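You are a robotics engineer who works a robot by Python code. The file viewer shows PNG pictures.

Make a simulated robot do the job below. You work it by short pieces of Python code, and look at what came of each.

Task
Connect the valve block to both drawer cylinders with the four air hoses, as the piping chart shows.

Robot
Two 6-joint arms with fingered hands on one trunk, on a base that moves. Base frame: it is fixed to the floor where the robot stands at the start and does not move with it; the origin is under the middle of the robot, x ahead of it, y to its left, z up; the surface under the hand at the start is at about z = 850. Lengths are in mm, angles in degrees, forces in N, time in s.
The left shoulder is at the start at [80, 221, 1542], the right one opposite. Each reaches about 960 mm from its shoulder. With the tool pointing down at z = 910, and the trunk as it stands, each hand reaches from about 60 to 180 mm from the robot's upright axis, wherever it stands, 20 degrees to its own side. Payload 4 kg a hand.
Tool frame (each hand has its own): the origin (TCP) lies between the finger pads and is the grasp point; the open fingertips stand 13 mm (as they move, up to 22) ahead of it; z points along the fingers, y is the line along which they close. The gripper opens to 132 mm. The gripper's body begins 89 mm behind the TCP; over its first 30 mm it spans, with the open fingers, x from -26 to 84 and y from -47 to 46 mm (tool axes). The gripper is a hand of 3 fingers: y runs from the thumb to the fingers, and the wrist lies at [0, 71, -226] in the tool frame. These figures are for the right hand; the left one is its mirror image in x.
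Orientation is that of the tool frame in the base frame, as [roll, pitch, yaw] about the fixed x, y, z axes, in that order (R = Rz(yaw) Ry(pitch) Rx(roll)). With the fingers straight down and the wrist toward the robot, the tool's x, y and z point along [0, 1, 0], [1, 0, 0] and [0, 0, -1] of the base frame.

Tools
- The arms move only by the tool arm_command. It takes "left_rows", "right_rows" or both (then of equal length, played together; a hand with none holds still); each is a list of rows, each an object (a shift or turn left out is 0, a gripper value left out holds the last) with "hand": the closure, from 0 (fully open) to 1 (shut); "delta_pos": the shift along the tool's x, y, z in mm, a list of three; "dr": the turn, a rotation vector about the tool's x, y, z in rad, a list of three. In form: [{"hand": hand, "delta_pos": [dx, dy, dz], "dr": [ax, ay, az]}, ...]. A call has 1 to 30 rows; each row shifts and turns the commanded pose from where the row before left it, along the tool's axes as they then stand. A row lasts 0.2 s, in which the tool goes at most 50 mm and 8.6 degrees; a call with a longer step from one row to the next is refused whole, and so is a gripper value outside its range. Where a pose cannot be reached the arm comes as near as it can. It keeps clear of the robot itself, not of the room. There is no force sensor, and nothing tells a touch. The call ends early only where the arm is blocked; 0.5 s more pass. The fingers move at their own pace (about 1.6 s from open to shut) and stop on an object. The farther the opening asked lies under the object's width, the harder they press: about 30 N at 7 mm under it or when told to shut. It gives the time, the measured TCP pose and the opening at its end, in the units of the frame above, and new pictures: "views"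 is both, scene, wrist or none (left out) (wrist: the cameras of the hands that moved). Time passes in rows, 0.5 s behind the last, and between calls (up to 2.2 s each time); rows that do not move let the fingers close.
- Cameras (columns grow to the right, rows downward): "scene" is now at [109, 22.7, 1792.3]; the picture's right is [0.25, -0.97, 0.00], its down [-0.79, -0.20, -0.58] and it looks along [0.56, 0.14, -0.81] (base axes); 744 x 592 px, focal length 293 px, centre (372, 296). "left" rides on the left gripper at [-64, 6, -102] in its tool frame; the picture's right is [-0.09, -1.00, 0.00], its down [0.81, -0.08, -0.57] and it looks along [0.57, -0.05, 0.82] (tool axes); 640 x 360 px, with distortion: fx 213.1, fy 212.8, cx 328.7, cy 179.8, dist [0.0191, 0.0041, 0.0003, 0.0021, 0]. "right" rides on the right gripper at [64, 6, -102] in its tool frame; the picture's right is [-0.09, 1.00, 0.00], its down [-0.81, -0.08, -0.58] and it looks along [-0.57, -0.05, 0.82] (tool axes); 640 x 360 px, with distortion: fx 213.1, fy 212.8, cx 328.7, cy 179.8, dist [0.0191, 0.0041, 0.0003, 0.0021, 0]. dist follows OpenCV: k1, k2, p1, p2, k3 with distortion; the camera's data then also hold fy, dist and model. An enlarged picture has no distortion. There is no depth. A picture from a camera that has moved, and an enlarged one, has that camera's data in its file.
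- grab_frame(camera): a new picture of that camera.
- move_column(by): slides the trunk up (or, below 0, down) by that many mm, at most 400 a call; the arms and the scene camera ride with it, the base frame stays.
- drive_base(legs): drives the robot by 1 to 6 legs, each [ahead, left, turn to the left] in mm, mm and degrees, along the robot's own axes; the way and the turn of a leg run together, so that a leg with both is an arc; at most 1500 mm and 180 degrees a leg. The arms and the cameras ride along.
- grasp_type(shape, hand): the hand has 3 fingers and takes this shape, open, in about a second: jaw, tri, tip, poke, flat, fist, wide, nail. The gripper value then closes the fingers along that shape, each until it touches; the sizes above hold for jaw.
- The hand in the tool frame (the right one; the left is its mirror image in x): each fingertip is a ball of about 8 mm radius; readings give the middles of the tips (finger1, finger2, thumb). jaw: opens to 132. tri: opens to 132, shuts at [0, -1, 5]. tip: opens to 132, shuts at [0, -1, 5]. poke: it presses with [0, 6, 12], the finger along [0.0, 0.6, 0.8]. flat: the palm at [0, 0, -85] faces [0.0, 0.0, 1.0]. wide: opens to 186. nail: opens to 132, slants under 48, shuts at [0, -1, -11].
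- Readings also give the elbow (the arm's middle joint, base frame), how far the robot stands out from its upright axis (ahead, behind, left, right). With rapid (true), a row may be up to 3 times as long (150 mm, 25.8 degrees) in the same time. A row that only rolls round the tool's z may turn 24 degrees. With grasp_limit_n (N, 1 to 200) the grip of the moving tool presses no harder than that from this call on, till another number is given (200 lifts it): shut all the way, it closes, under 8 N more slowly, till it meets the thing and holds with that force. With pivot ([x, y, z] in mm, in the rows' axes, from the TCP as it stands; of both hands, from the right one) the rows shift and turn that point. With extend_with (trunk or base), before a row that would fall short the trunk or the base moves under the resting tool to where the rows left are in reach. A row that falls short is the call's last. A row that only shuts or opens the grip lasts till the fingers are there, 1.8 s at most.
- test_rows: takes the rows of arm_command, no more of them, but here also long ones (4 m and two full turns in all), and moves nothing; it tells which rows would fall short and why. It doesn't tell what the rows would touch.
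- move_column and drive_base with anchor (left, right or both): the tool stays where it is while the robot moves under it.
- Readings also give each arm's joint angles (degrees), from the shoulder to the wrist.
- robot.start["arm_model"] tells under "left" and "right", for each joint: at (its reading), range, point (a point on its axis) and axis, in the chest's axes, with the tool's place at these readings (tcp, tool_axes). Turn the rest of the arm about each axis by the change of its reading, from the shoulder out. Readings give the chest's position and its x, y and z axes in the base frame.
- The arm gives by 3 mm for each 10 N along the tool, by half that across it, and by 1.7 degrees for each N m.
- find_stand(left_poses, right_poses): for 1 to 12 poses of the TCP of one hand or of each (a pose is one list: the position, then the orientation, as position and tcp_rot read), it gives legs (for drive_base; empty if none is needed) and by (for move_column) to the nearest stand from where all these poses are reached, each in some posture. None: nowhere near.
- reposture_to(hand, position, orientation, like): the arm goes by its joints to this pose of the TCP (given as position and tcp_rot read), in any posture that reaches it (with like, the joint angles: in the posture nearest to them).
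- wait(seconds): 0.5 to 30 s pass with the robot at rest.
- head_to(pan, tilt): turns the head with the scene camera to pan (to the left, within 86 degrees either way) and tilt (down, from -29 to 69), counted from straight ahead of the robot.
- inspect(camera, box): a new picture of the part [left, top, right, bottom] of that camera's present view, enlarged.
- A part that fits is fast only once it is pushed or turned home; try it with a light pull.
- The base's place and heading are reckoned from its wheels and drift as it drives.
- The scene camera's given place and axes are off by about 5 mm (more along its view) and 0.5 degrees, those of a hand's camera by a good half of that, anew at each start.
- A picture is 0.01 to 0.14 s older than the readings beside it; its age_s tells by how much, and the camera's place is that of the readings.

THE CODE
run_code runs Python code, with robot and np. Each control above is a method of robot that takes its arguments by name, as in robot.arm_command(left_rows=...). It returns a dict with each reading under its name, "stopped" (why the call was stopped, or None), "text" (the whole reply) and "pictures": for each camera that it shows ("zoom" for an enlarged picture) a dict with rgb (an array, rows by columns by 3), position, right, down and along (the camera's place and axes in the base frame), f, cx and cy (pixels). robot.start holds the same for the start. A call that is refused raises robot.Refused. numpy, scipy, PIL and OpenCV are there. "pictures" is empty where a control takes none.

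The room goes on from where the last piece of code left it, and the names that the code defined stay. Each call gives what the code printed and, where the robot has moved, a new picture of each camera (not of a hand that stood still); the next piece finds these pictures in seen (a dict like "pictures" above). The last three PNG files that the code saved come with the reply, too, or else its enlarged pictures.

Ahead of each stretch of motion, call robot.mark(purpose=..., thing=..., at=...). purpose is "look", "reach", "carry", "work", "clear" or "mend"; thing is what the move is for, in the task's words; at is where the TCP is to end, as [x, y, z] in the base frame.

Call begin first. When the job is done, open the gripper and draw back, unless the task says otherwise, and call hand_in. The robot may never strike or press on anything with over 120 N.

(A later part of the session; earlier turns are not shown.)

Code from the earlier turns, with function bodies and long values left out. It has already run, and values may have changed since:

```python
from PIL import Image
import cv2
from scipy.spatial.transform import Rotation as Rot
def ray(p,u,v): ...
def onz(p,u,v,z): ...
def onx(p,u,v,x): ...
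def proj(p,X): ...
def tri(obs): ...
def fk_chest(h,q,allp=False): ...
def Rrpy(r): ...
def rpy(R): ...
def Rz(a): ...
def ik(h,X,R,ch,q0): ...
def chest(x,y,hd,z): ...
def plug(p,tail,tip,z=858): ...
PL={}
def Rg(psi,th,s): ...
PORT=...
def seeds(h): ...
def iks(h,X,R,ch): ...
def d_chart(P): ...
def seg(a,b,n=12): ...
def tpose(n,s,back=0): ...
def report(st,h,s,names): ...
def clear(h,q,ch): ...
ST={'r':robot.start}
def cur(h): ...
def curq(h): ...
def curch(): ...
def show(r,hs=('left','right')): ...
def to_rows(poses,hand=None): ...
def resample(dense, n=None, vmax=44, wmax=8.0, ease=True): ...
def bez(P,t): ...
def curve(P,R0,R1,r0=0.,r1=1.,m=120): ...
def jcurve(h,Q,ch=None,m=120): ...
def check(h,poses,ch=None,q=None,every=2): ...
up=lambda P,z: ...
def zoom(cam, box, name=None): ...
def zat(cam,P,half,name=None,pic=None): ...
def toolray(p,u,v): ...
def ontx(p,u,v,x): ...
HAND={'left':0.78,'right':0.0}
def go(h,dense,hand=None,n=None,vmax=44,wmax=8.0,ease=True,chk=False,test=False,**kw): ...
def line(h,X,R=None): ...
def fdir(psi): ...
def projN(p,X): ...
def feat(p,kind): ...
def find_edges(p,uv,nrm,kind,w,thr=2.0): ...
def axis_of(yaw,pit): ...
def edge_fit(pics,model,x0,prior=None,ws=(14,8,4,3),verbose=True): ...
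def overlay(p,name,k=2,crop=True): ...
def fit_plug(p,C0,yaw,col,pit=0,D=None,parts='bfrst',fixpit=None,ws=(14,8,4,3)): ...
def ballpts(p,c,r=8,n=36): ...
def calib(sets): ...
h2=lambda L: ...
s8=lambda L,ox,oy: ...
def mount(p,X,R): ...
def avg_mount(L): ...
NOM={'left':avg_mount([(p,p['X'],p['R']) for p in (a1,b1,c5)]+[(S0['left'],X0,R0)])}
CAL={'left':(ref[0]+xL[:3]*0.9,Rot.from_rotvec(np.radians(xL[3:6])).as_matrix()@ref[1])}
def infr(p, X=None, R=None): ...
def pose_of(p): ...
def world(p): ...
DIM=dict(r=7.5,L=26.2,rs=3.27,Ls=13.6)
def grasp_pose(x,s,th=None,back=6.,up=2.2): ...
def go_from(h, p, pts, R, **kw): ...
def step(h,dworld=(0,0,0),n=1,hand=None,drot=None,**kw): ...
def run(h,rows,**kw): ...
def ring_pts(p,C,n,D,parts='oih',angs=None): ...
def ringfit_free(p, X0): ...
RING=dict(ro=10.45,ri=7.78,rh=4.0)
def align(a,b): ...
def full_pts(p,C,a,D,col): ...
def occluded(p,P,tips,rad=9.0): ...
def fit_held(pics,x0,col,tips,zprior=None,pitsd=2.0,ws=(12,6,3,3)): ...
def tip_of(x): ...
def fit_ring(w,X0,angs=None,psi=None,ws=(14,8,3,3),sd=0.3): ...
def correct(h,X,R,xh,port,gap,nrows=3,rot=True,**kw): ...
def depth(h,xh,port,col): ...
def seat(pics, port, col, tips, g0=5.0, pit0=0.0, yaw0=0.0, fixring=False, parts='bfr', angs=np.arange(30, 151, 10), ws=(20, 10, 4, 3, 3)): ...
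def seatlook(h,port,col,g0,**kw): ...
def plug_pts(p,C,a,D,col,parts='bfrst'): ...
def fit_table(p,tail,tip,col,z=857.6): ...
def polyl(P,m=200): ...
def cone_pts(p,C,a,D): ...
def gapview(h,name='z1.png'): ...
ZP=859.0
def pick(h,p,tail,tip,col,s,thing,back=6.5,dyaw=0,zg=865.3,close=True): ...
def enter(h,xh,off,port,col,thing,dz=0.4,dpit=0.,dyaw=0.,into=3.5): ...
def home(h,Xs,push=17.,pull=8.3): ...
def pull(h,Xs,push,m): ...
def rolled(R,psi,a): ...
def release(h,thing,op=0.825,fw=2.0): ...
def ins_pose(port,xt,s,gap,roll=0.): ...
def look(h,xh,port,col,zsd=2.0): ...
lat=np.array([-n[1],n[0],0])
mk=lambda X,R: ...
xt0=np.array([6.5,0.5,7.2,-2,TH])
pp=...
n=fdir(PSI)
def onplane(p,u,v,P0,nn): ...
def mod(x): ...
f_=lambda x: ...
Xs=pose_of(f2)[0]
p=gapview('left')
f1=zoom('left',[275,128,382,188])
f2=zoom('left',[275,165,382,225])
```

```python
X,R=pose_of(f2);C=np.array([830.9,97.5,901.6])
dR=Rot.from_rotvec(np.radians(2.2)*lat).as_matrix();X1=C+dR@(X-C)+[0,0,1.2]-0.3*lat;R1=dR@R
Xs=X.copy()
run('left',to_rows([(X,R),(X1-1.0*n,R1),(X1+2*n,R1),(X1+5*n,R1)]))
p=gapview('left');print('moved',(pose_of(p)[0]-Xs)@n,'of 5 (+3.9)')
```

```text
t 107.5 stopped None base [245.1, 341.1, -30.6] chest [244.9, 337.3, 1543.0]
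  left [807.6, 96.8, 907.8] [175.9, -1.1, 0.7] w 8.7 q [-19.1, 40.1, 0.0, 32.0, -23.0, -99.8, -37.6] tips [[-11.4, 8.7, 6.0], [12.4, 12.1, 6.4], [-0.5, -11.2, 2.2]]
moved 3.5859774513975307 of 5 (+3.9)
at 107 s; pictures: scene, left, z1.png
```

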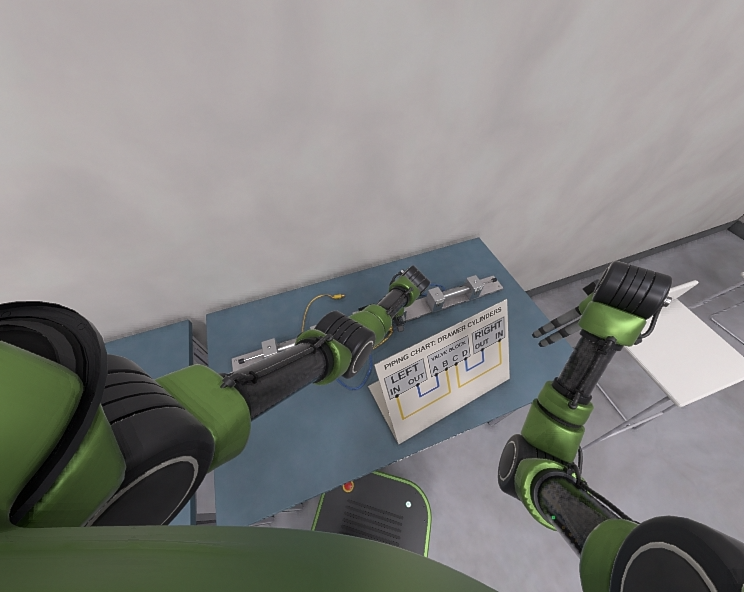

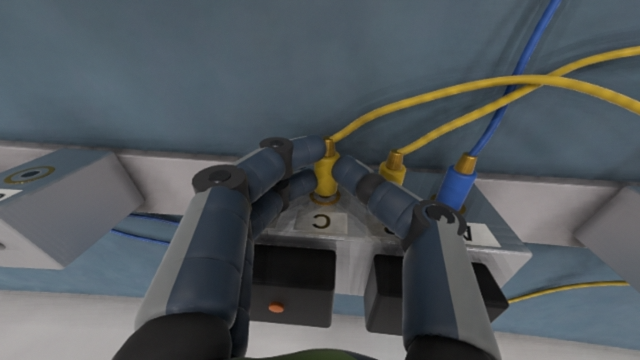

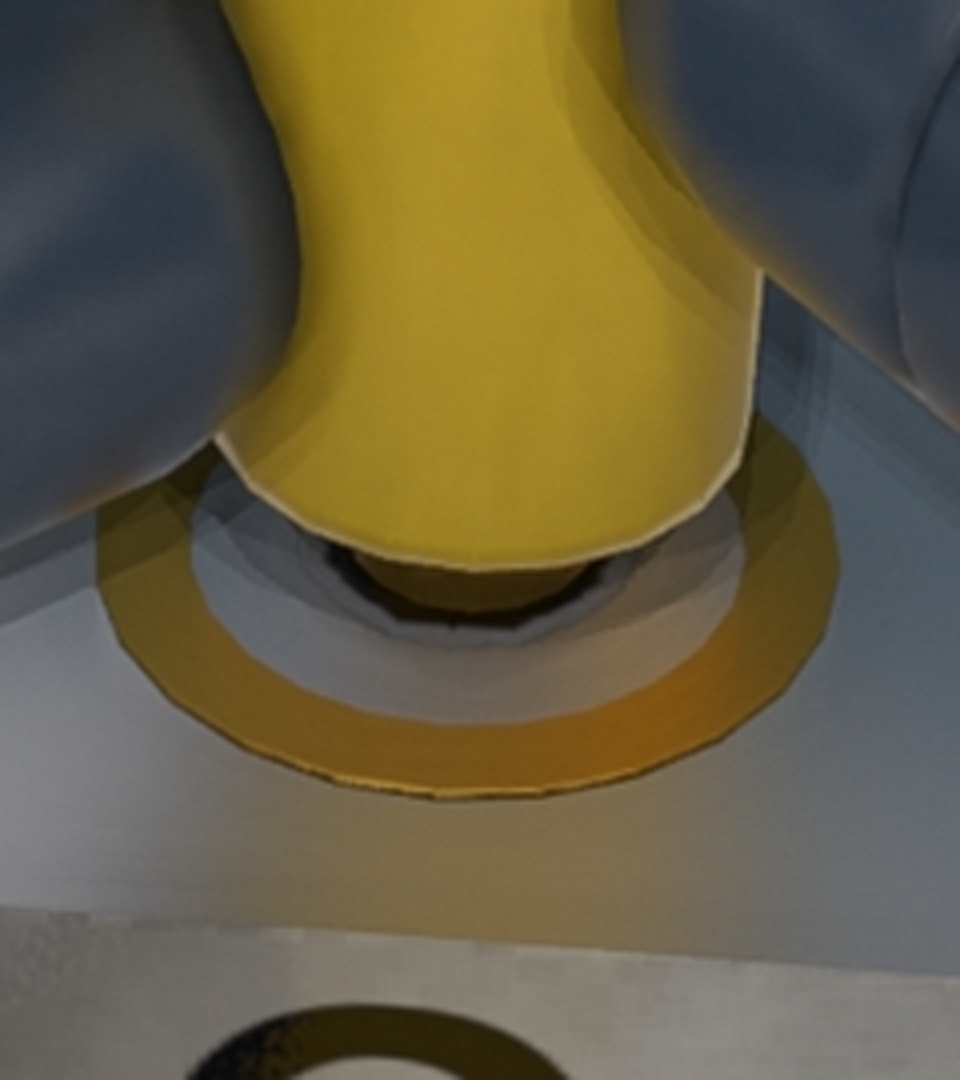

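```python
Xs=pose_of(p)[0]
run('left',step('left',6.8*n,n=3))
p=gapview('left');print('moved',(pose_of(p)[0]-Xs)@n,'of 6.8 (+5.3)')
```

```text
t 108.5 stopped None base [245.1, 341.1, -30.6] chest [243.1, 337.2, 1542.8]
  left [812.4, 97.6, 908.1] [175.9, -0.8, 0.6] w 8.7 q [-18.5, 42.1, 0.0, 28.1, -22.9, -97.9, -37.5] tips [[-12.4, 9.1, 4.6], [12.4, 12.1, 6.4], [-0.5, -11.2, 2.2]]
moved 4.817872640576209 of 6.8 (+5.3)
at 109 s; pictures: scene, left, z1.png
```

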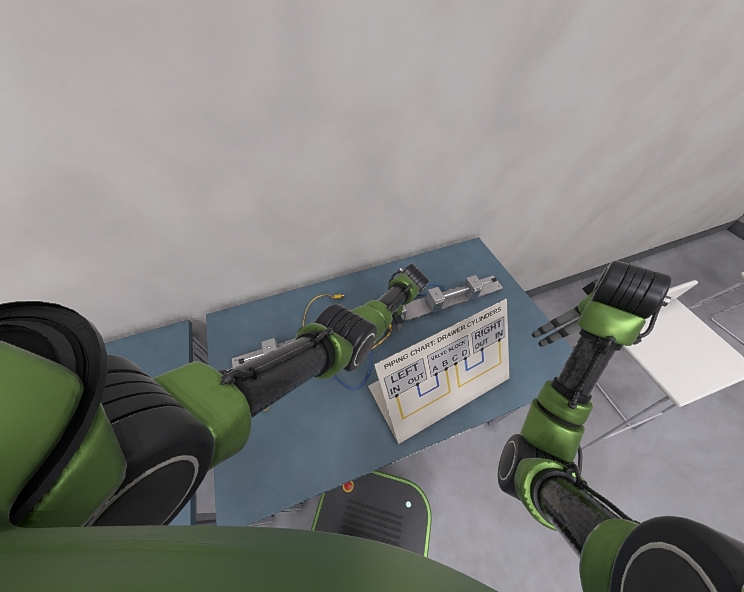

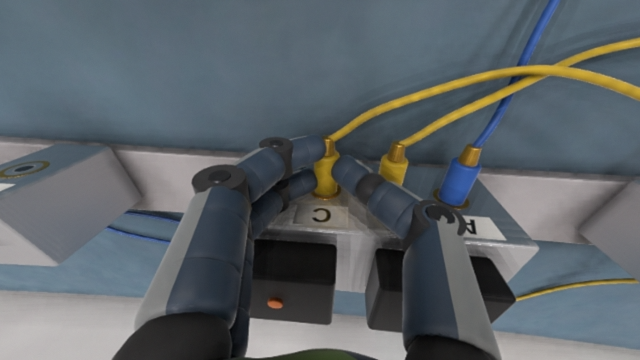

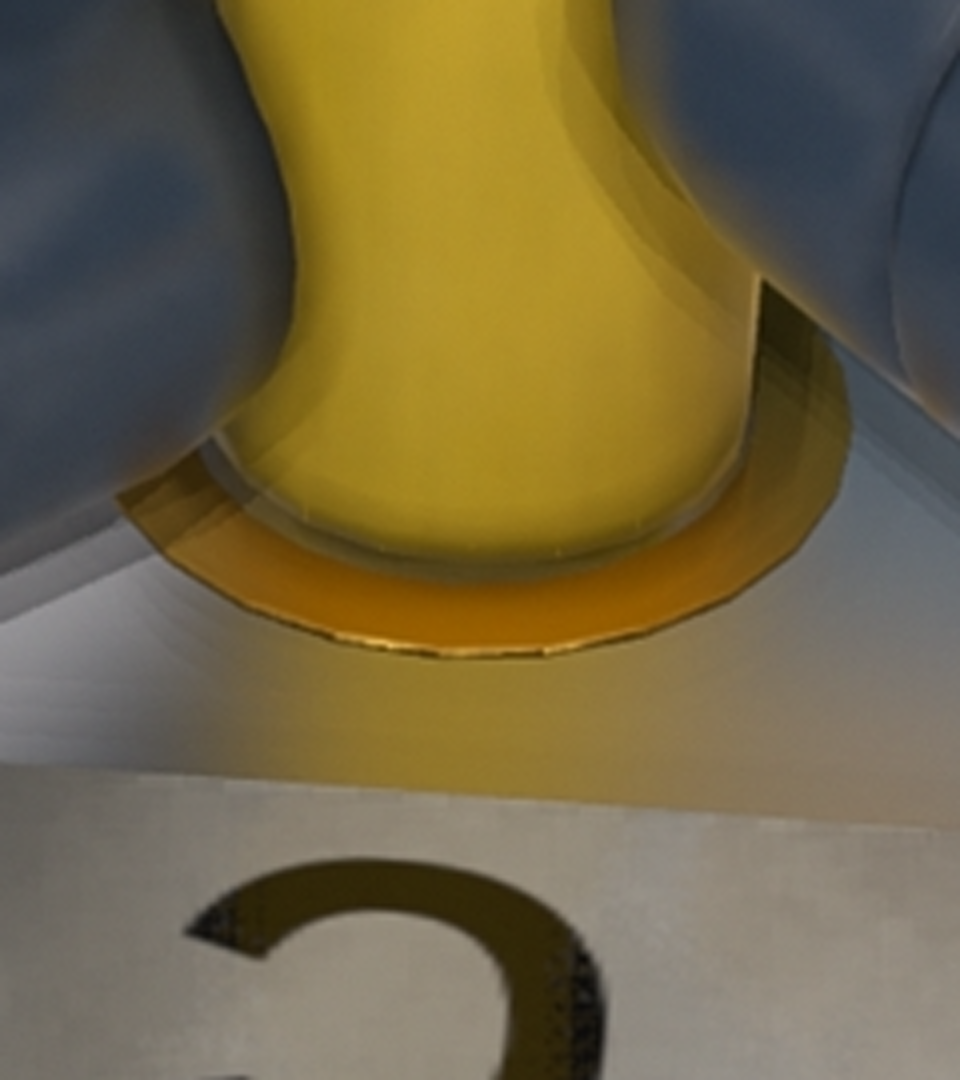

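```python
run('left',step('left',-9.3*n,n=3))
p=gapview('left');print('moved',(pose_of(p)[0]-Xs)@n)
s2=zoom('scene',[310,280,360,320],'z2.png')
```

```text
t 109.5 stopped None base [245.5, 341.1, -30.6] chest [248.8, 337.2, 1541.9]
  left [811.1, 98.0, 908.5] [175.8, -1.4, 0.8] w 8.9 q [-19.0, 39.7, 0.0, 32.9, -23.1, -100.0, -37.6] tips [[-11.5, 8.1, 5.6], [12.4, 12.1, 6.4], [-0.5, -11.2, 2.2]]
moved 3.7855040862808047
at 110 s; pictures: scene, right, z1.png, z2.png
```

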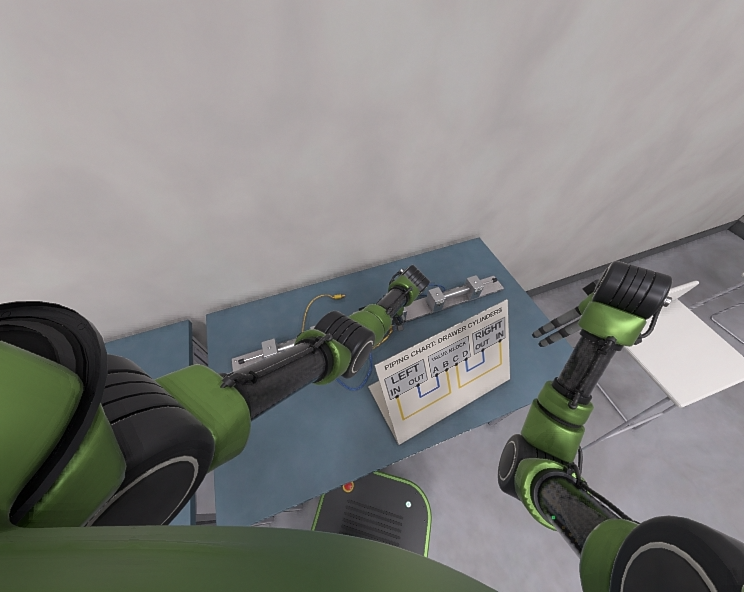

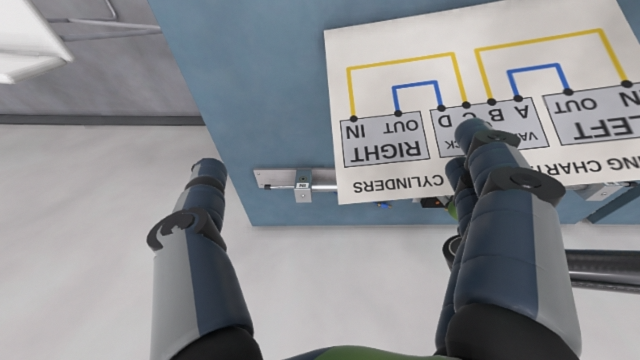

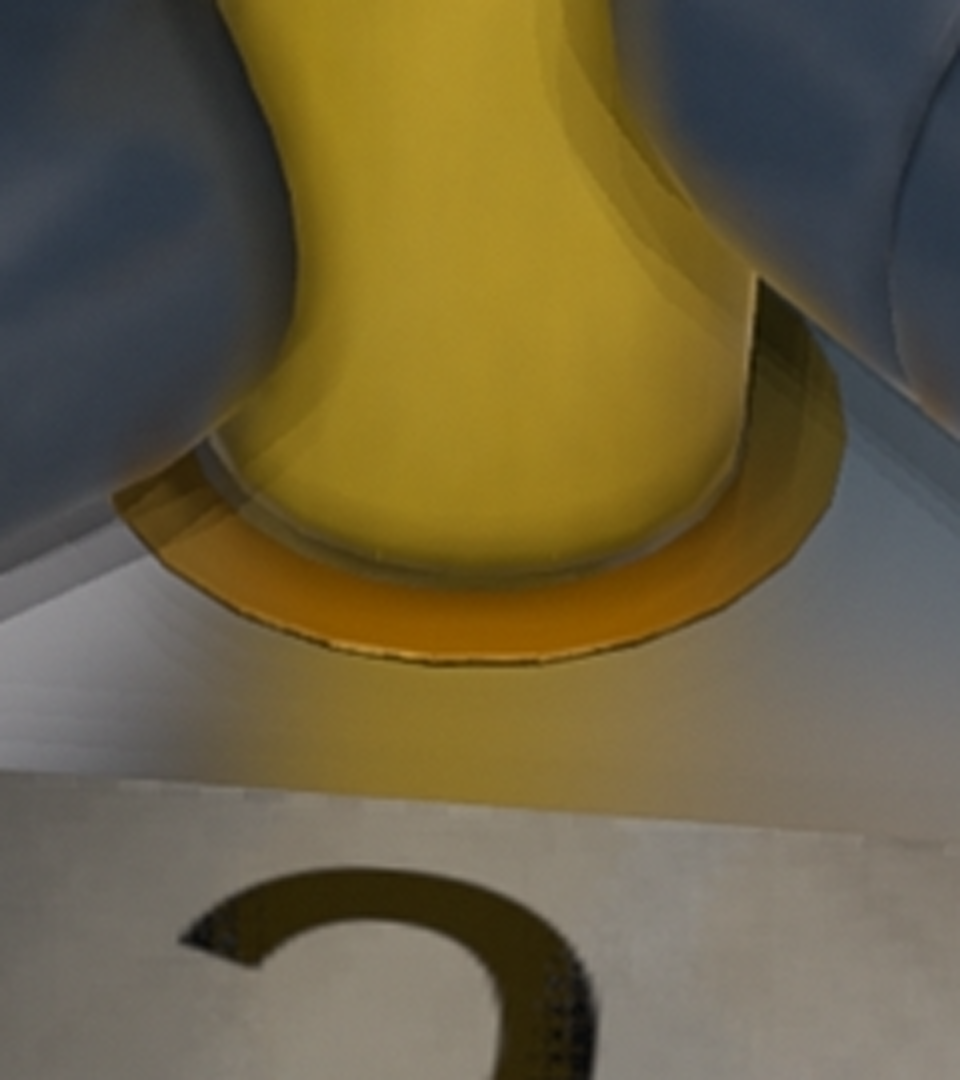

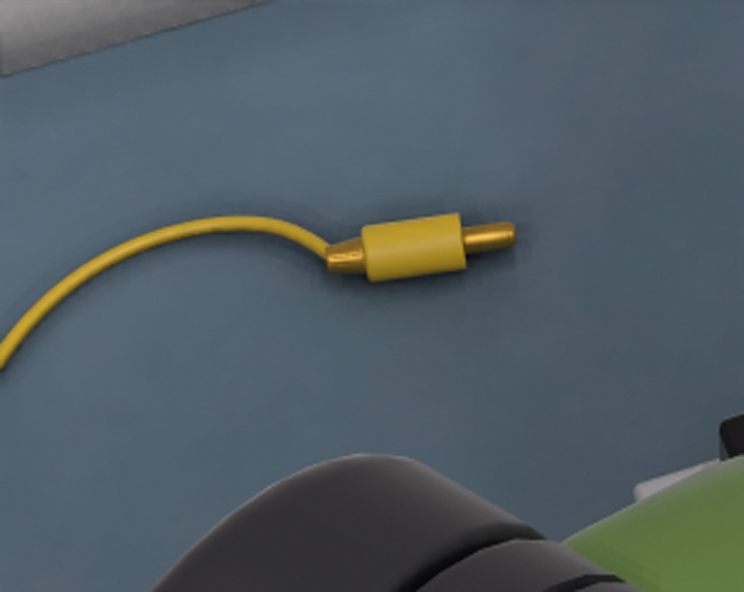

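```python
PL['y1']=plug(s2,(328,258),(516,233),ZP);print(PL['y1'])
xy1=np.r_[PL['y1'][0]+[-6,-3,0],PL['y1'][1],0];TH=4.0
Xg,Rgr=grasp_pose(xy1,1,back=6);Xg[2]=865
for dz in (-20,-30):
    q,e=ik('left',Xg,Rgr,(curch()[0]+[0,0,dz],curch()[1]),[6,40,0,30,-7,-29,-160]);print(dz,q.round(),e)
Xh=Xg+[0,0,100];X,R=cur('left')
mk=lambda X,R:curve([X,X-4*n+[0,0,16],X-16*n+[0,4,50],[795,200,1008],[930,250,1025],Xh+[-8,0,20],Xh],R,Rgr,r0=0.08,r1=0.9)
rows=go('left',mk(X,R),chk=True,test=True)
PORT['RIN']=np.array([830.6,97.5,901.7])-360*lat;PORT['D']=np.array([830.6,97.5,901.7])-40*lat;PORT['ROUT']=np.array([830.6,97.5,901.7])-200*lat
for st in [(235,-130,-30.6,1560),(245,-110,-30.6,1560),(225,-150,-30.6,1570),(245,-150,-30.6,1542),(215,-170,-30.6,1542)]:
    ch=chest(*st);print(st)
    for g,up_ in ((25,35),(9,0),(-20,0)):
        Xi,Ri=ins_pose(PORT['RIN'],xt0,1,g);q,e=ik('left',Xi+[0,0,up_],Ri,ch,[-17,30,0,46,-30,-108,-38]);print('  ',g,q.round(),round(e,1),clear('left',q,ch)[:2])
```

```text
(array([1027.02,  244.79,  859.  ]), np.float64(-96.7731475713726), np.float64(49.94274503008292))
-20 [   8.   41.    0.   25.  -15.  -27. -152.] 2.0717999618625775e-12
-30 [   8.   38.    0.   32.  -13.  -31. -154.] 5.794113084465984e-13
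0 [811.  98. 908.] [-19, 40, 0, 31, -23, -99, -38] e 0.0 ('fore', 62)
2 [805.  98. 930.] [-20, 35, 0, 46, -27, -104, -46] e 0.0 ('fore', 47)
4 [798. 106. 954.] [-21, 28, 0, 61, -33, -104, -63] e 0.0 ('fore', 31)
6 [795. 151. 984.] [-18, 18, 0, 81, -37, -101, -84] e 0.0 ('fore', 34)
8 [ 826.  206. 1009.] [-11, 13, 0, 92, -36, -92, -106] e 0.0 ('fore', 67)
10 [ 904.  239. 1019.] [-1, 17, 0, 88, -28, -78, -126] e 0.0 ('fore', 108)
12 [ 971.  249. 1005.] [5, 24, 0, 75, -18, -64, -145] e 0.0 ('el', 127)
14 [1013.  248.  978.] [8, 30, 0, 60, -9, -51, -160] e 0.0 ('el', 135)
15 [1021.  248.  965.] [8, 32, 0, 55, -9, -48, -159] e 0.0 ('el', 138)
15 every row is in reach
left fingertips at the last pose, as now bent (base frame): [[1013.0, 260.0, 958.0], [1008.0, 237.0, 959.0], [1032.0, 246.0, 962.0]]
(235, -130, -30.6, 1560)
   25 [ -14.   21.    0.   65.  -31. -112.  -48.] 0.0 ('fore', 28)
   9 [ -12.   25.    0.   53.  -31. -105.  -45.] 0.0 ('fore', 15)
   -20 [ -10.   30.    0.   45.  -31. -101.  -45.] 0.0 ('fore', 22)
(245, -110, -30.6, 1560)
   25 [ -16.   23.    0.   63.  -30. -113.  -45.] 0.0 ('fore', 27)
   9 [ -15.   27.    0.   51.  -29. -105.  -42.] 0.0 ('fore', 14)
   -20 [ -12.   32.    0.   42.  -30. -101.  -43.] 0.0 ('fore', 24)
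(225, -150, -30.6, 1570)
   25 [ -11.   21.    0.   65.  -32. -110.  -49.] 0.0 ('fore', 35)
   9 [ -10.   25.    0.   52.  -31. -102.  -46.] 0.0 ('fore', 22)
   -20 [ -8.  30.   0.  44. -32. -98. -46.] 0.0 ('fore', 29)
(245, -150, -30.6, 1542)
   25 [ -13.   17.    0.   75.  -33. -115.  -52.] 4.5 ('fore', 17)
   9 [ -11.   20.    0.   64.  -32. -109.  -49.] 0.0 ('fore', 3)
   -20 [  -9.   24.    0.   58.  -32. -106.  -50.] 0.0 ('fore', 3)
(215, -170, -30.6, 1542)
   25 [  -9.   19.    0.   72.  -34. -113.  -55.] 0.0 ('fore', 28)
   9 [  -8.   22.    0.   61.  -33. -106.  -52.] 0.0 ('fore', 14)
   -20 [  -5.   27.    0.   54.  -34. -103.  -52.] 0.0 ('fore', 13)
at 110 s; pictures: scene
```

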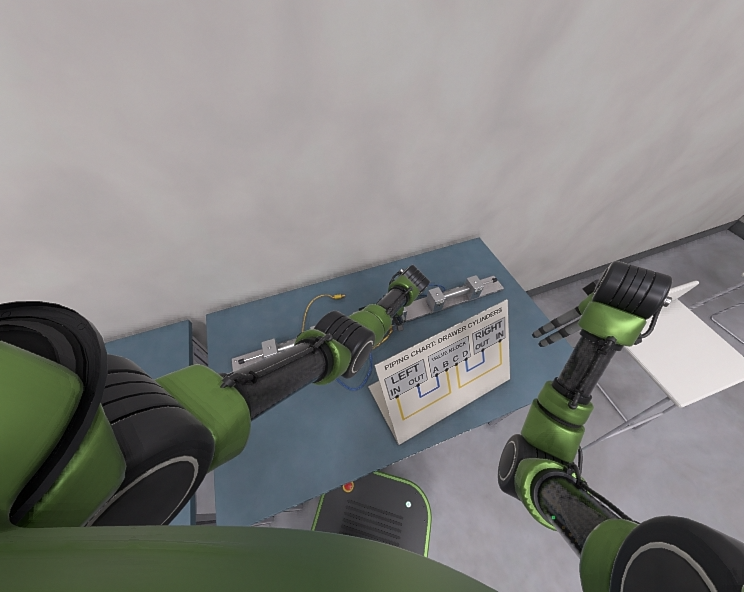

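```python
release('left','far yellow air hose plug in valve port C',op=0.835,fw=1.5)
X,R=cur('left')
robot.mark(purpose='reach',thing='far yellow air hose, second plug',at=(Xh-[0,0,30]).tolist())
go('left',mk(X,R),hand=0.825)
show(robot.move_column(by=-30),('left',))
i1=zat('left',xy1[:3],65,'z1.png');s1=zoom('scene',[245,270,430,420],'z2.png')
```

```text
t 110.9 stopped None base [245.2, 341.1, -30.6] chest [248.3, 337.3, 1542.0]
  left [811.7, 97.9, 908.2] [175.7, -1.5, 0.8] w 22.2 q [-18.9, 39.8, 0.0, 33.0, -23.3, -99.9, -37.6] tips [[-11.6, 18.7, 5.5], [12.1, 18.9, 4.6], [-0.6, -19.9, 3.1]]
t 114.5 stopped None base [245.2, 341.1, -30.6] chest [247.4, 338.8, 1540.9]
  left [1022.5, 249.9, 964.5] [179.8, -3.9, -96.7] w 22.2 q [8.4, 31.4, 0.0, 56.4, -9.2, -48.7, -159.3] tips [[-12.1, 20.5, 4.6], [12.1, 18.9, 4.6], [-0.6, -19.9, 3.1]]
t 115.7 stopped None base [245.2, 341.1, -30.6] chest [248.7, 338.6, 1512.9]
  left [1021.6, 250.1, 933.8] [179.8, -4.0, -96.6] w 22.2 q [8.3, 31.4, 0.0, 56.3, -9.3, -48.5, -159.2] tips [[-12.1, 20.5, 4.6], [12.1, 18.9, 4.6], [-0.6, -19.9, 3.1]]
at 116 s; pictures: scene, right, left, z1.png, z2.png
```

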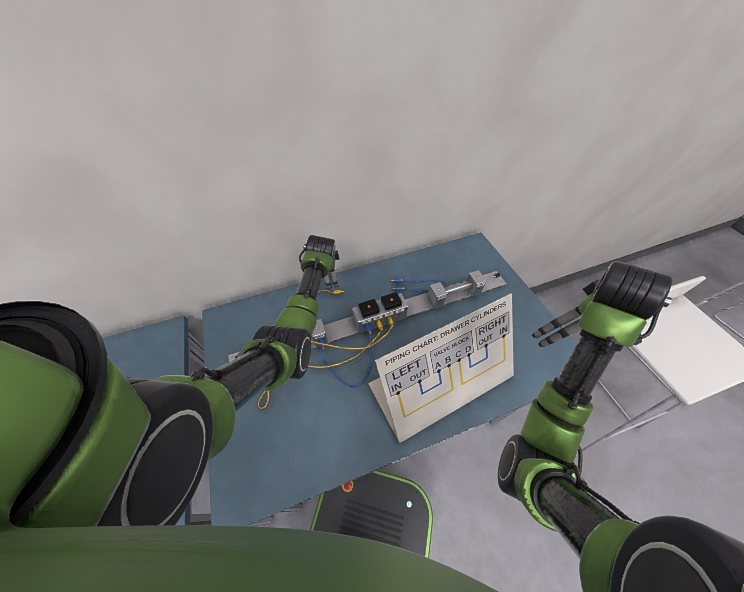

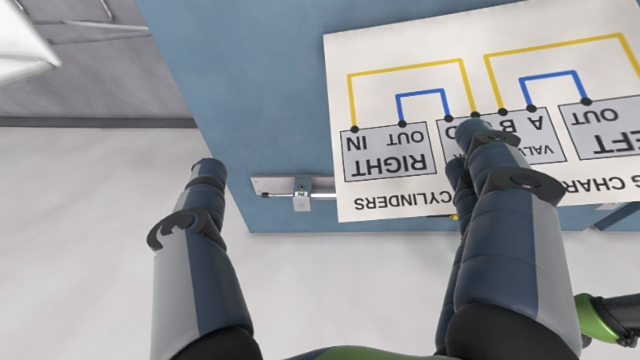

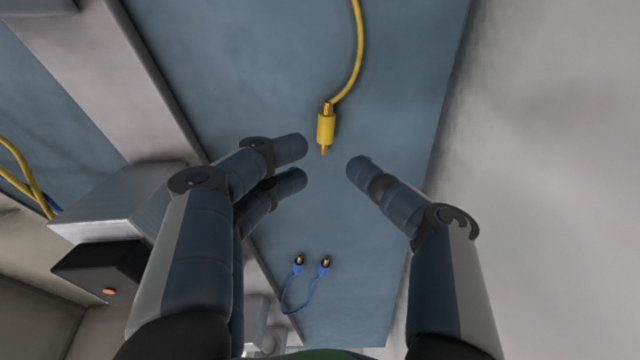

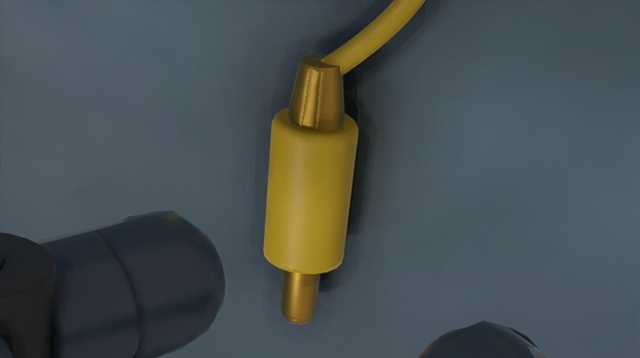

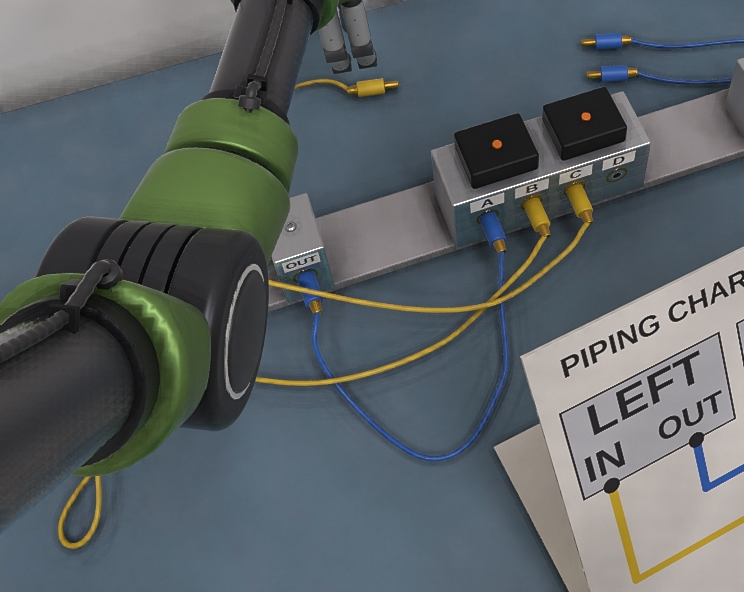

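```python
xa=pick('left',i1,(322,66),(297,320),'yel',1,'far yellow air hose, second plug',back=5.2,dyaw=0,zg=865.0)
```

```text
edges [79] of [79] med res 0.24
plug [1019.81  241.11  859.    -96.92    0.  ]
t 118.1 stopped None base [245.2, 341.1, -30.6] chest [248.3, 338.4, 1512.9]
  left [1021.4, 245.6, 865.5] [-180.0, -3.8, -97.1] w 7.1 q [8.0, 37.0, 0.0, 34.5, -13.1, -32.4, -154.4] tips [[-12.2, 14.0, 6.3], [11.7, 14.5, 6.2], [0.3, -14.0, 4.7]]
expected [4.48 0.77 6.84]
edges [56] of [60] med res 0.27
[ 3.95  0.19  6.11 -4.78  4.56] [30.28 -2.01  8.22]
at 118 s; pictures: scene, left, z1.png
```

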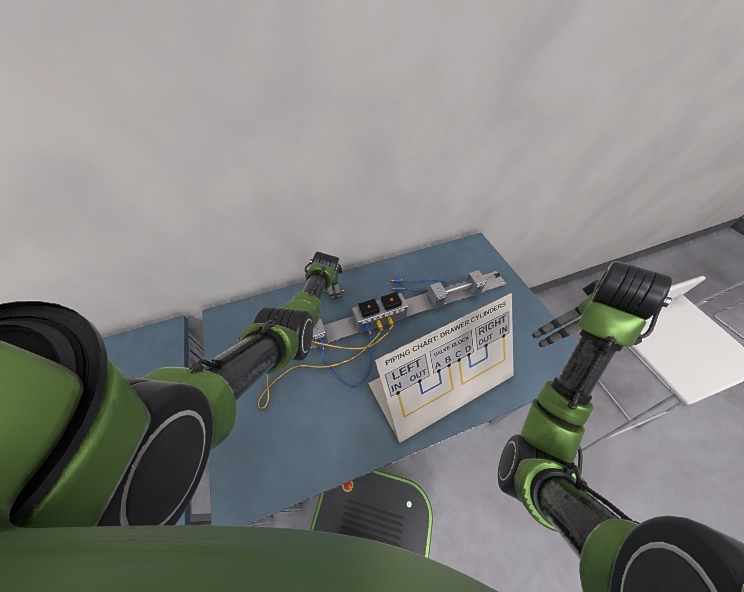

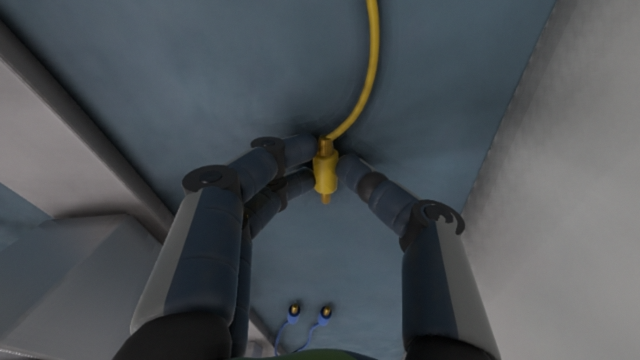

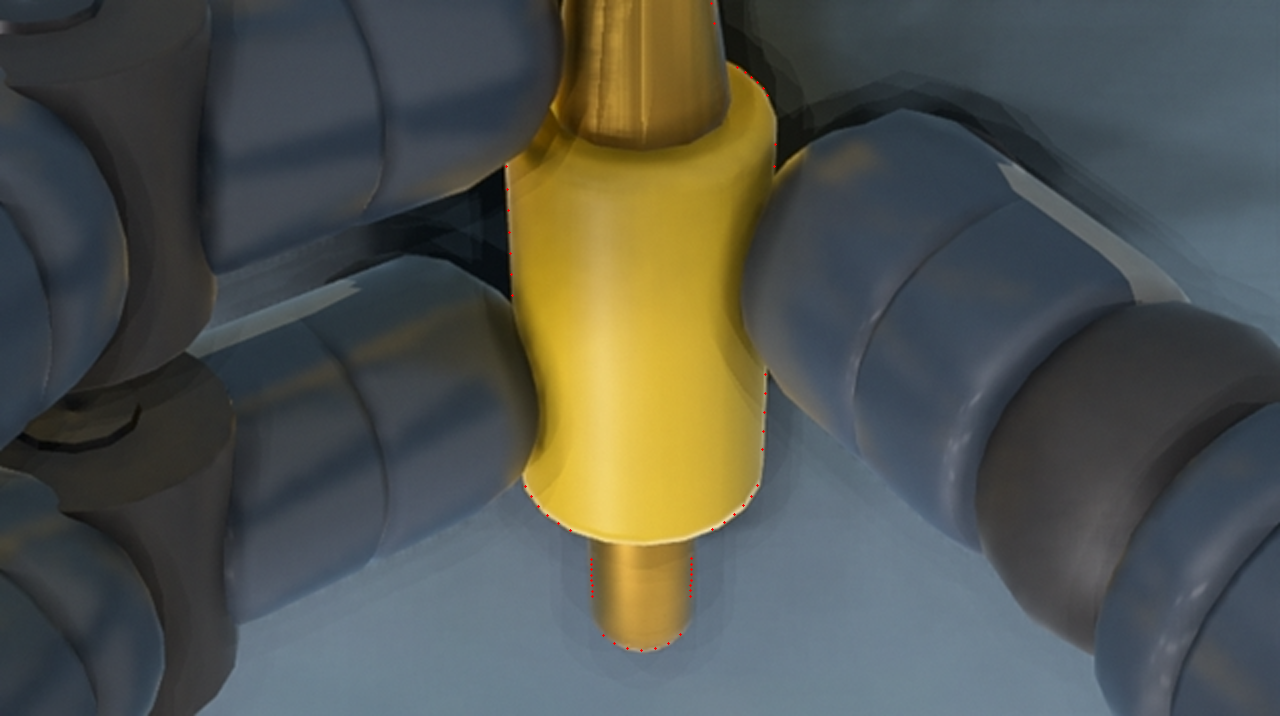

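```python
for st in [(235,-190,-30.6,1580),(225,-200,-30.6,1580),(215,-200,-30.6,1575),(225,-240,-30.6,1580)]:
    ch=chest(*st);print(st)
    for g,up_ in ((25,35),(9,0),(-20,0)):
        Xi,Ri=ins_pose(PORT['RIN'],xt0,1,g,roll=0);q,e=ik('left',Xi+[0,0,up_],Ri,ch,[-17,30,0,46,-30,-108,-38]);print('  ',g,q.round(),round(e,1),clear('left',q,ch)[:2])
Xc=np.array([797,290,1015.]);Rc=Rg(-55,4,1)
ch=(curch()[0]+[0,0,67],curch()[1]);qc,e=ik('left',Xc,Rc,ch,[-7,2,0,103,-32,-83,-117]);print(qc,e)
for t in np.linspace(0,1,8):
    c2_=(ch[0]+t*np.array([-20,-541,0]),ch[1]);print((Xc+t*np.array([-20,-541,0])).round(),clear('left',qc,c2_)[:2],clear('right',curq('right'),c2_)[:2])
p=robot.grab_frame(camera='scene')['pictures']['scene']
s4=zoom('scene',[520,250,744,470],'z1.png')
for nm,(u,v,z) in dict(seat1=(640,350,450),seat2=(690,405,450),back=(700,280,800),back2=(665,295,800),foot=(577,447,0)).items(): print(nm,onz(p,u,v,z))
```

```text
(235, -190, -30.6, 1580)
   25 [  -8.   15.    0.   71.  -33. -109.  -52.] 0.0 ('fore', 38)
   9 [  -7.   19.    0.   60.  -33. -102.  -49.] 0.0 ('fore', 24)
   -20 [ -5.  23.   0.  53. -33. -99. -50.] 0.0 ('fore', 26)
(225, -200, -30.6, 1580)
   25 [  -7.   15.    0.   71.  -34. -108.  -54.] 0.0 ('fore', 41)
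   9 [  -5.   19.    0.   59.  -33. -101.  -51.] 0.0 ('fore', 27)
   -20 [ -3.  24.   0.  52. -34. -98. -51.] 0.0 ('fore', 29)
(215, -200, -30.6, 1575)
   25 [  -6.   16.    0.   70.  -34. -108.  -55.] 0.0 ('fore', 42)
   9 [  -5.   20.    0.   58.  -34. -101.  -51.] 0.0 ('fore', 28)
   -20 [ -3.  25.   0.  51. -34. -98. -51.] 0.0 ('fore', 30)
(225, -240, -30.6, 1580)
   25 [  -3.   11.    0.   76.  -35. -107.  -58.] 0.0 ('fore', 46)
   9 [  -1.   15.    0.   65.  -35. -100.  -55.] 0.0 ('fore', 32)
   -20 [  1.  19.   0.  59. -35. -98. -55.] 0.0 ('fore', 31)
[  -5.8     0.01    0.    102.01  -36.34  -84.85 -109.41] 1.092978840182154e-13
[ 797.  290. 1015.] ('fore', 106) ('fing', 175)
[ 794.  213. 1015.] ('fore', 62) ('fing', 193)
[ 791.  135. 1015.] ('fore', 47) ('fing', 231)
[ 788.   58. 1015.] ('fore', 52) ('fing', 285)
[ 786.  -19. 1015.] ('fing', 53) ('el', 333)
[ 783.  -96. 1015.] ('fing', 35) ('el', 358)
[ 780. -174. 1015.] ('fing', 18) ('el', 395)
[ 777. -251. 1015.] ('cam', 8) ('el', 440)
seat1 [  580.24 -1123.6    450.  ]
seat2 [  308.17 -1126.52   450.  ]
back [  708.19 -1240.05   800.  ]
back2 [  686.88 -1033.09   800.  ]
foot [ 291.75 -834.01    0.  ]
at 118 s; pictures: z1.png
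```

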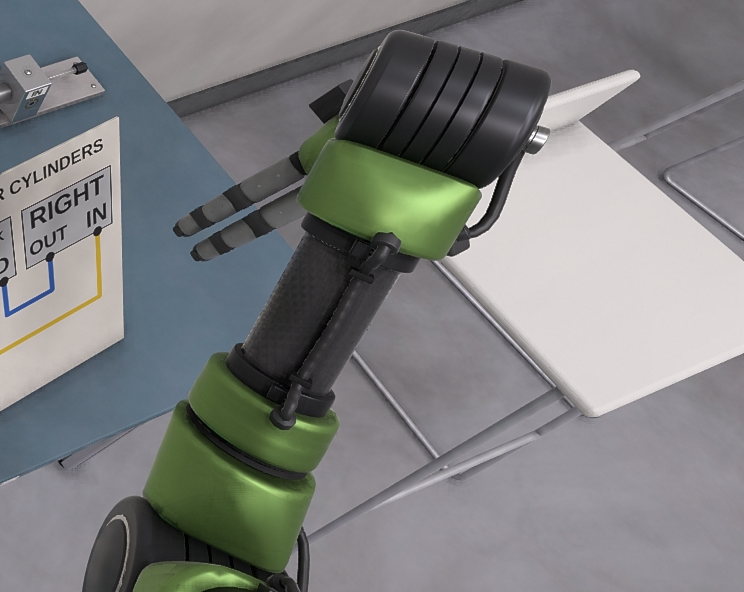

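```python
X,R=cur('left');X=X+[0,0,67];ch=(curch()[0]+[0,0,67],curch()[1])
Xc=np.array([772,290,1150.]);Rc=Rg(-78,4,1)
mk=lambda X,R:curve([X,X+[-10,15,90],[900,335,1135],[800,325,1155],Xc],R,Rc)
P=resample(mk(X,R),vmax=40);qc=check('left',P,ch=ch,every=2)
for t in np.linspace(0,1,6):
    c2_=(ch[0]+t*np.array([-25,-541,0]),ch[1]);print((Xc+t*np.array([-25,-541,0])).round(),clear('left',qc,c2_)[:2])
```

```text
0 [1021.  246.  932.] [8, 39, 0, 30, -14, -30, -154] e 0.0 ('el', 179)
2 [1014.  254.  974.] [8, 32, 0, 51, -11, -43, -157] e 0.0 ('el', 161)
4 [ 985.  277. 1041.] [9, 23, 0, 75, -10, -60, -158] e 0.0 ('el', 158)
6 [ 939.  308. 1095.] [10, 16, 0, 95, -11, -72, -158] e 0.0 ('el', 168)
8 [ 878.  330. 1136.] [9, 9, 0, 112, -13, -83, -156] e 0.0 ('el', 186)
10 [ 804.  317. 1151.] [2, 2, 0, 124, -20, -90, -148] e 0.0 ('fing', 168)
12 [ 772.  290. 1150.] [-5, 0, 0, 126, -26, -94, -140] e 0.0 ('fing', 127)
[ 772.  290. 1150.] ('fing', 127)
[ 767.  182. 1150.] ('fing', 96)
[ 762.   74. 1150.] ('fing', 71)
[ 757.  -35. 1150.] ('fing', 46)
[ 752. -143. 1150.] ('fing', 24)
[ 747. -251. 1150.] ('fing', 44)
at 118 s; pictures: none, as the robot has not moved
```

```python
robot.mark(purpose='carry',thing='far yellow air hose plug to RIGHT IN',at=Xc.tolist())
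show(robot.move_column(by=67),('left',))
X,R=cur('left');go('left',mk(X,R),vmax=40)
s1=zoom('scene',[235,280,430,440],'z1.png')
```

```text
t 119.5 stopped None base [245.2, 341.1, -30.6] chest [248.6, 339.5, 1578.8]
  left [1021.1, 245.0, 929.5] [-179.8, -4.0, -97.0] w 9.3 q [8.0, 36.8, 0.0, 34.7, -13.1, -32.3, -154.4] tips [[-12.3, 12.4, 4.7], [11.4, 13.2, 4.5], [0.2, -10.1, 3.2]]
t 123.0 stopped None base [245.2, 341.1, -30.6] chest [247.1, 339.4, 1579.5]
  left [770.7, 292.5, 1153.8] [-180.0, -4.3, -78.1] w 9.4 q [-5.3, -0.3, 0.0, 127.2, -26.1, -94.5, -140.4] tips [[-12.3, 12.4, 4.7], [11.4, 13.2, 4.5], [0.4, -10.6, 1.6]]
at 123 s; pictures: scene, right, left, z1.png
```

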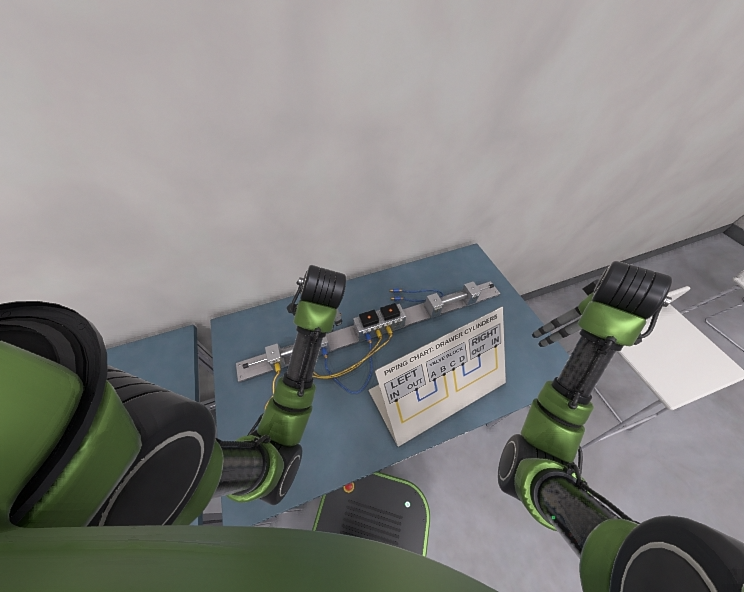

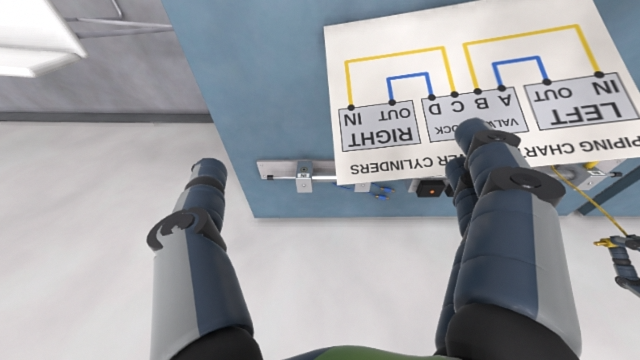

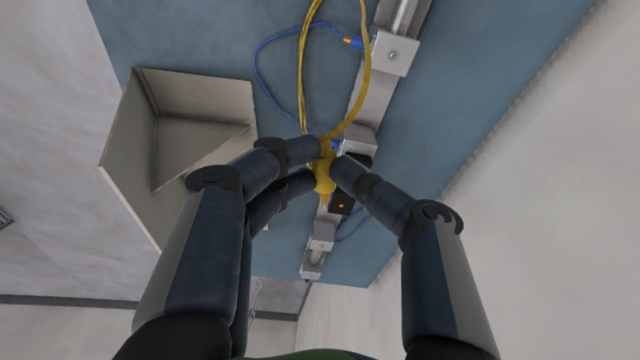

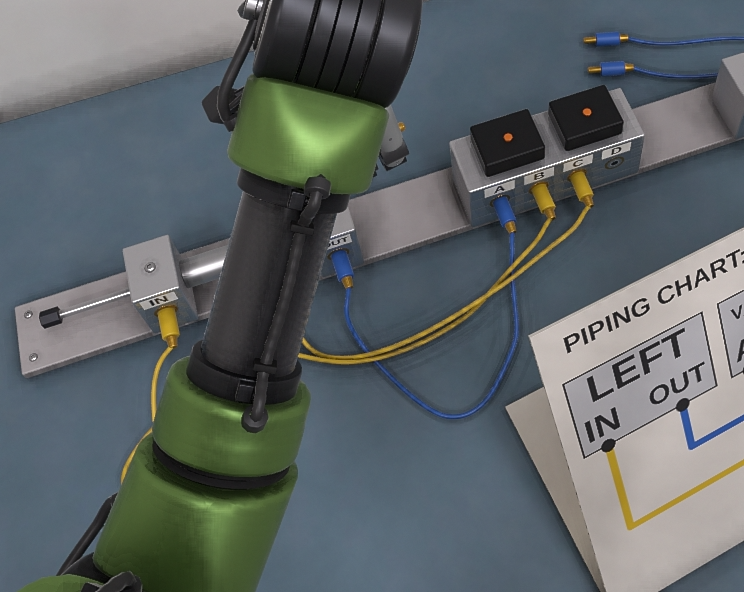

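```python
import inspect as _i
ps=robot.grab_frame(camera='scene')['pictures']['scene']
Image.fromarray(cv2.resize(ps['rgb'],None,fx=2,fy=2,interpolation=cv2.INTER_CUBIC)).save('s.png')
pl=robot.grab_frame(camera='left')['pictures']['left']
Image.fromarray(cv2.resize(pl['rgb'],None,fx=2,fy=2,interpolation=cv2.INTER_CUBIC)).save('l.png')
print(ST['r']['text'])
print(PORT,PL,DIM,RING,TH,HAND,xt0,xa)
print(NOM,CAL)
```

```text
time_s: 123.0
left_position: [770.7, 292.5, 1153.8]
left_tcp_rot: [-180.0, -4.3, -78.1]
left_gripper_width: 9.4
left_shape: jaw
left_fingertips: [[-12.3, 12.4, 4.7], [11.4, 13.2, 4.5], [0.4, -10.6, 1.6]]
left_joint angles: [-5.3, -0.3, 0.0, 127.2, -26.1, -94.5, -140.4]
left_elbow: [454.6, 468.3, 1206.3]
right_position: [541.1, -219.6, 1242.3]
right_tcp_rot: [179.9, 9.7, -170.7]
right_gripper_width: 132.1
right_shape: jaw
right_fingertips: [[11.8, 74.3, 4.5], [-11.9, 74.7, 5.1], [0.5, -75.3, 4.2]]
right_joint angles: [11.9, 16.3, 0.0, 123.4, -17.4, -101.4, -147.7]
right_elbow: [304.4, 16.1, 1230.6]
left joints allow a turn about the tool's z of: [30.0, -30.0]
trunk travel left (down, up): [-832.0, 8.0]
robot x, y, heading: [245.2, 341.1, -30.6]
stands out: [604.0, 290.0, 300.0, 404.0]
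chest position: [247.1, 339.4, 1579.5]
chest axes: [[0.8606, -0.5093, -0.0022], [0.5093, 0.8606, 0.0003], [0.0017, -0.0013, 1.0]]
head pan, tilt: [14.5, 54.1]
{'LIN': array([803.2, 496.6, 901.5]), 'LOUT': array([813.4, 336.8, 901.5]), 'A': array([823.8, 176.7, 901.6]), 'B': array([827.5, 137.7, 901.7]), 'C': array([831. ,  97.7, 901.9]), 'D': array([833.29,  57.59, 901.7 ]), 'ROUT': array([ 844.03, -102.05,  901.7 ]), 'RIN': array([ 854.77, -261.69,  901.7 ])} {'b1': (array([769.63, 394.7 , 858.  ]), np.float64(-66.05202647416719), np.float64(50.6095094527342)), 'b2': (array([732.92, 378.03, 858.  ]), np.float64(-65.47489636093658), np.float64(50.6810301682049)), 'yA': (array([519.75, 304.73, 857.6 ]), np.float64(-132.85347720205476), np.float64(48.71885409278945)), 'yB': (array([547.51, 273.78, 857.6 ]), np.float64(-148.8230023540133), np.float64(48.73510236705531)), 'b3': (array([1017.8 ,    4.36,  858.  ]), np.float64(79.04556432265164), np.float64(50.426955758307066)), 'b4': (array([977.87,  12.5 , 858.  ]), np.float64(80.15147666867199), np.float64(49.94809918131356)), 'y1': (array([1027.02,  244.79,  859.  ]), np.float64(-96.7731475713726), np.float64(49.94274503008292)), 'y2': (array([986.8 , 256.12, 859.  ]), np.float64(-102.98669323000837), np.float64(49.923130600601525))} {'r': 7.425, 'L': 26.185499999999998, 'rs': 3.1878, 'Ls': 13.4145, 'c0': 4.6134, 'c1': 3.2967, 'Lc': 10.0} {'ro': 10.45, 'ri': 7.78, 'rh': 4.0} 4.0 {'left': 1.0, 'right': 0.0} [ 6.5  0.5  7.2 -2.   4. ] [ 3.95  0.19  6.11 -4.78  4.56]
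{'left': (array([ -64.18,    5.12, -101.21]), array([[-0.09,  0.82,  0.57],
       [-1.  , -0.08, -0.05],
       [-0.  , -0.57,  0.82]]))} {'left': (array([ -67.35,    5.35, -105.17]), array([[-0.09,  0.82,  0.57],
       [-1.  , -0.07, -0.06],
       [-0.01, -0.57,  0.82]]))}
at 123 s; pictures: s.png, l.png
```

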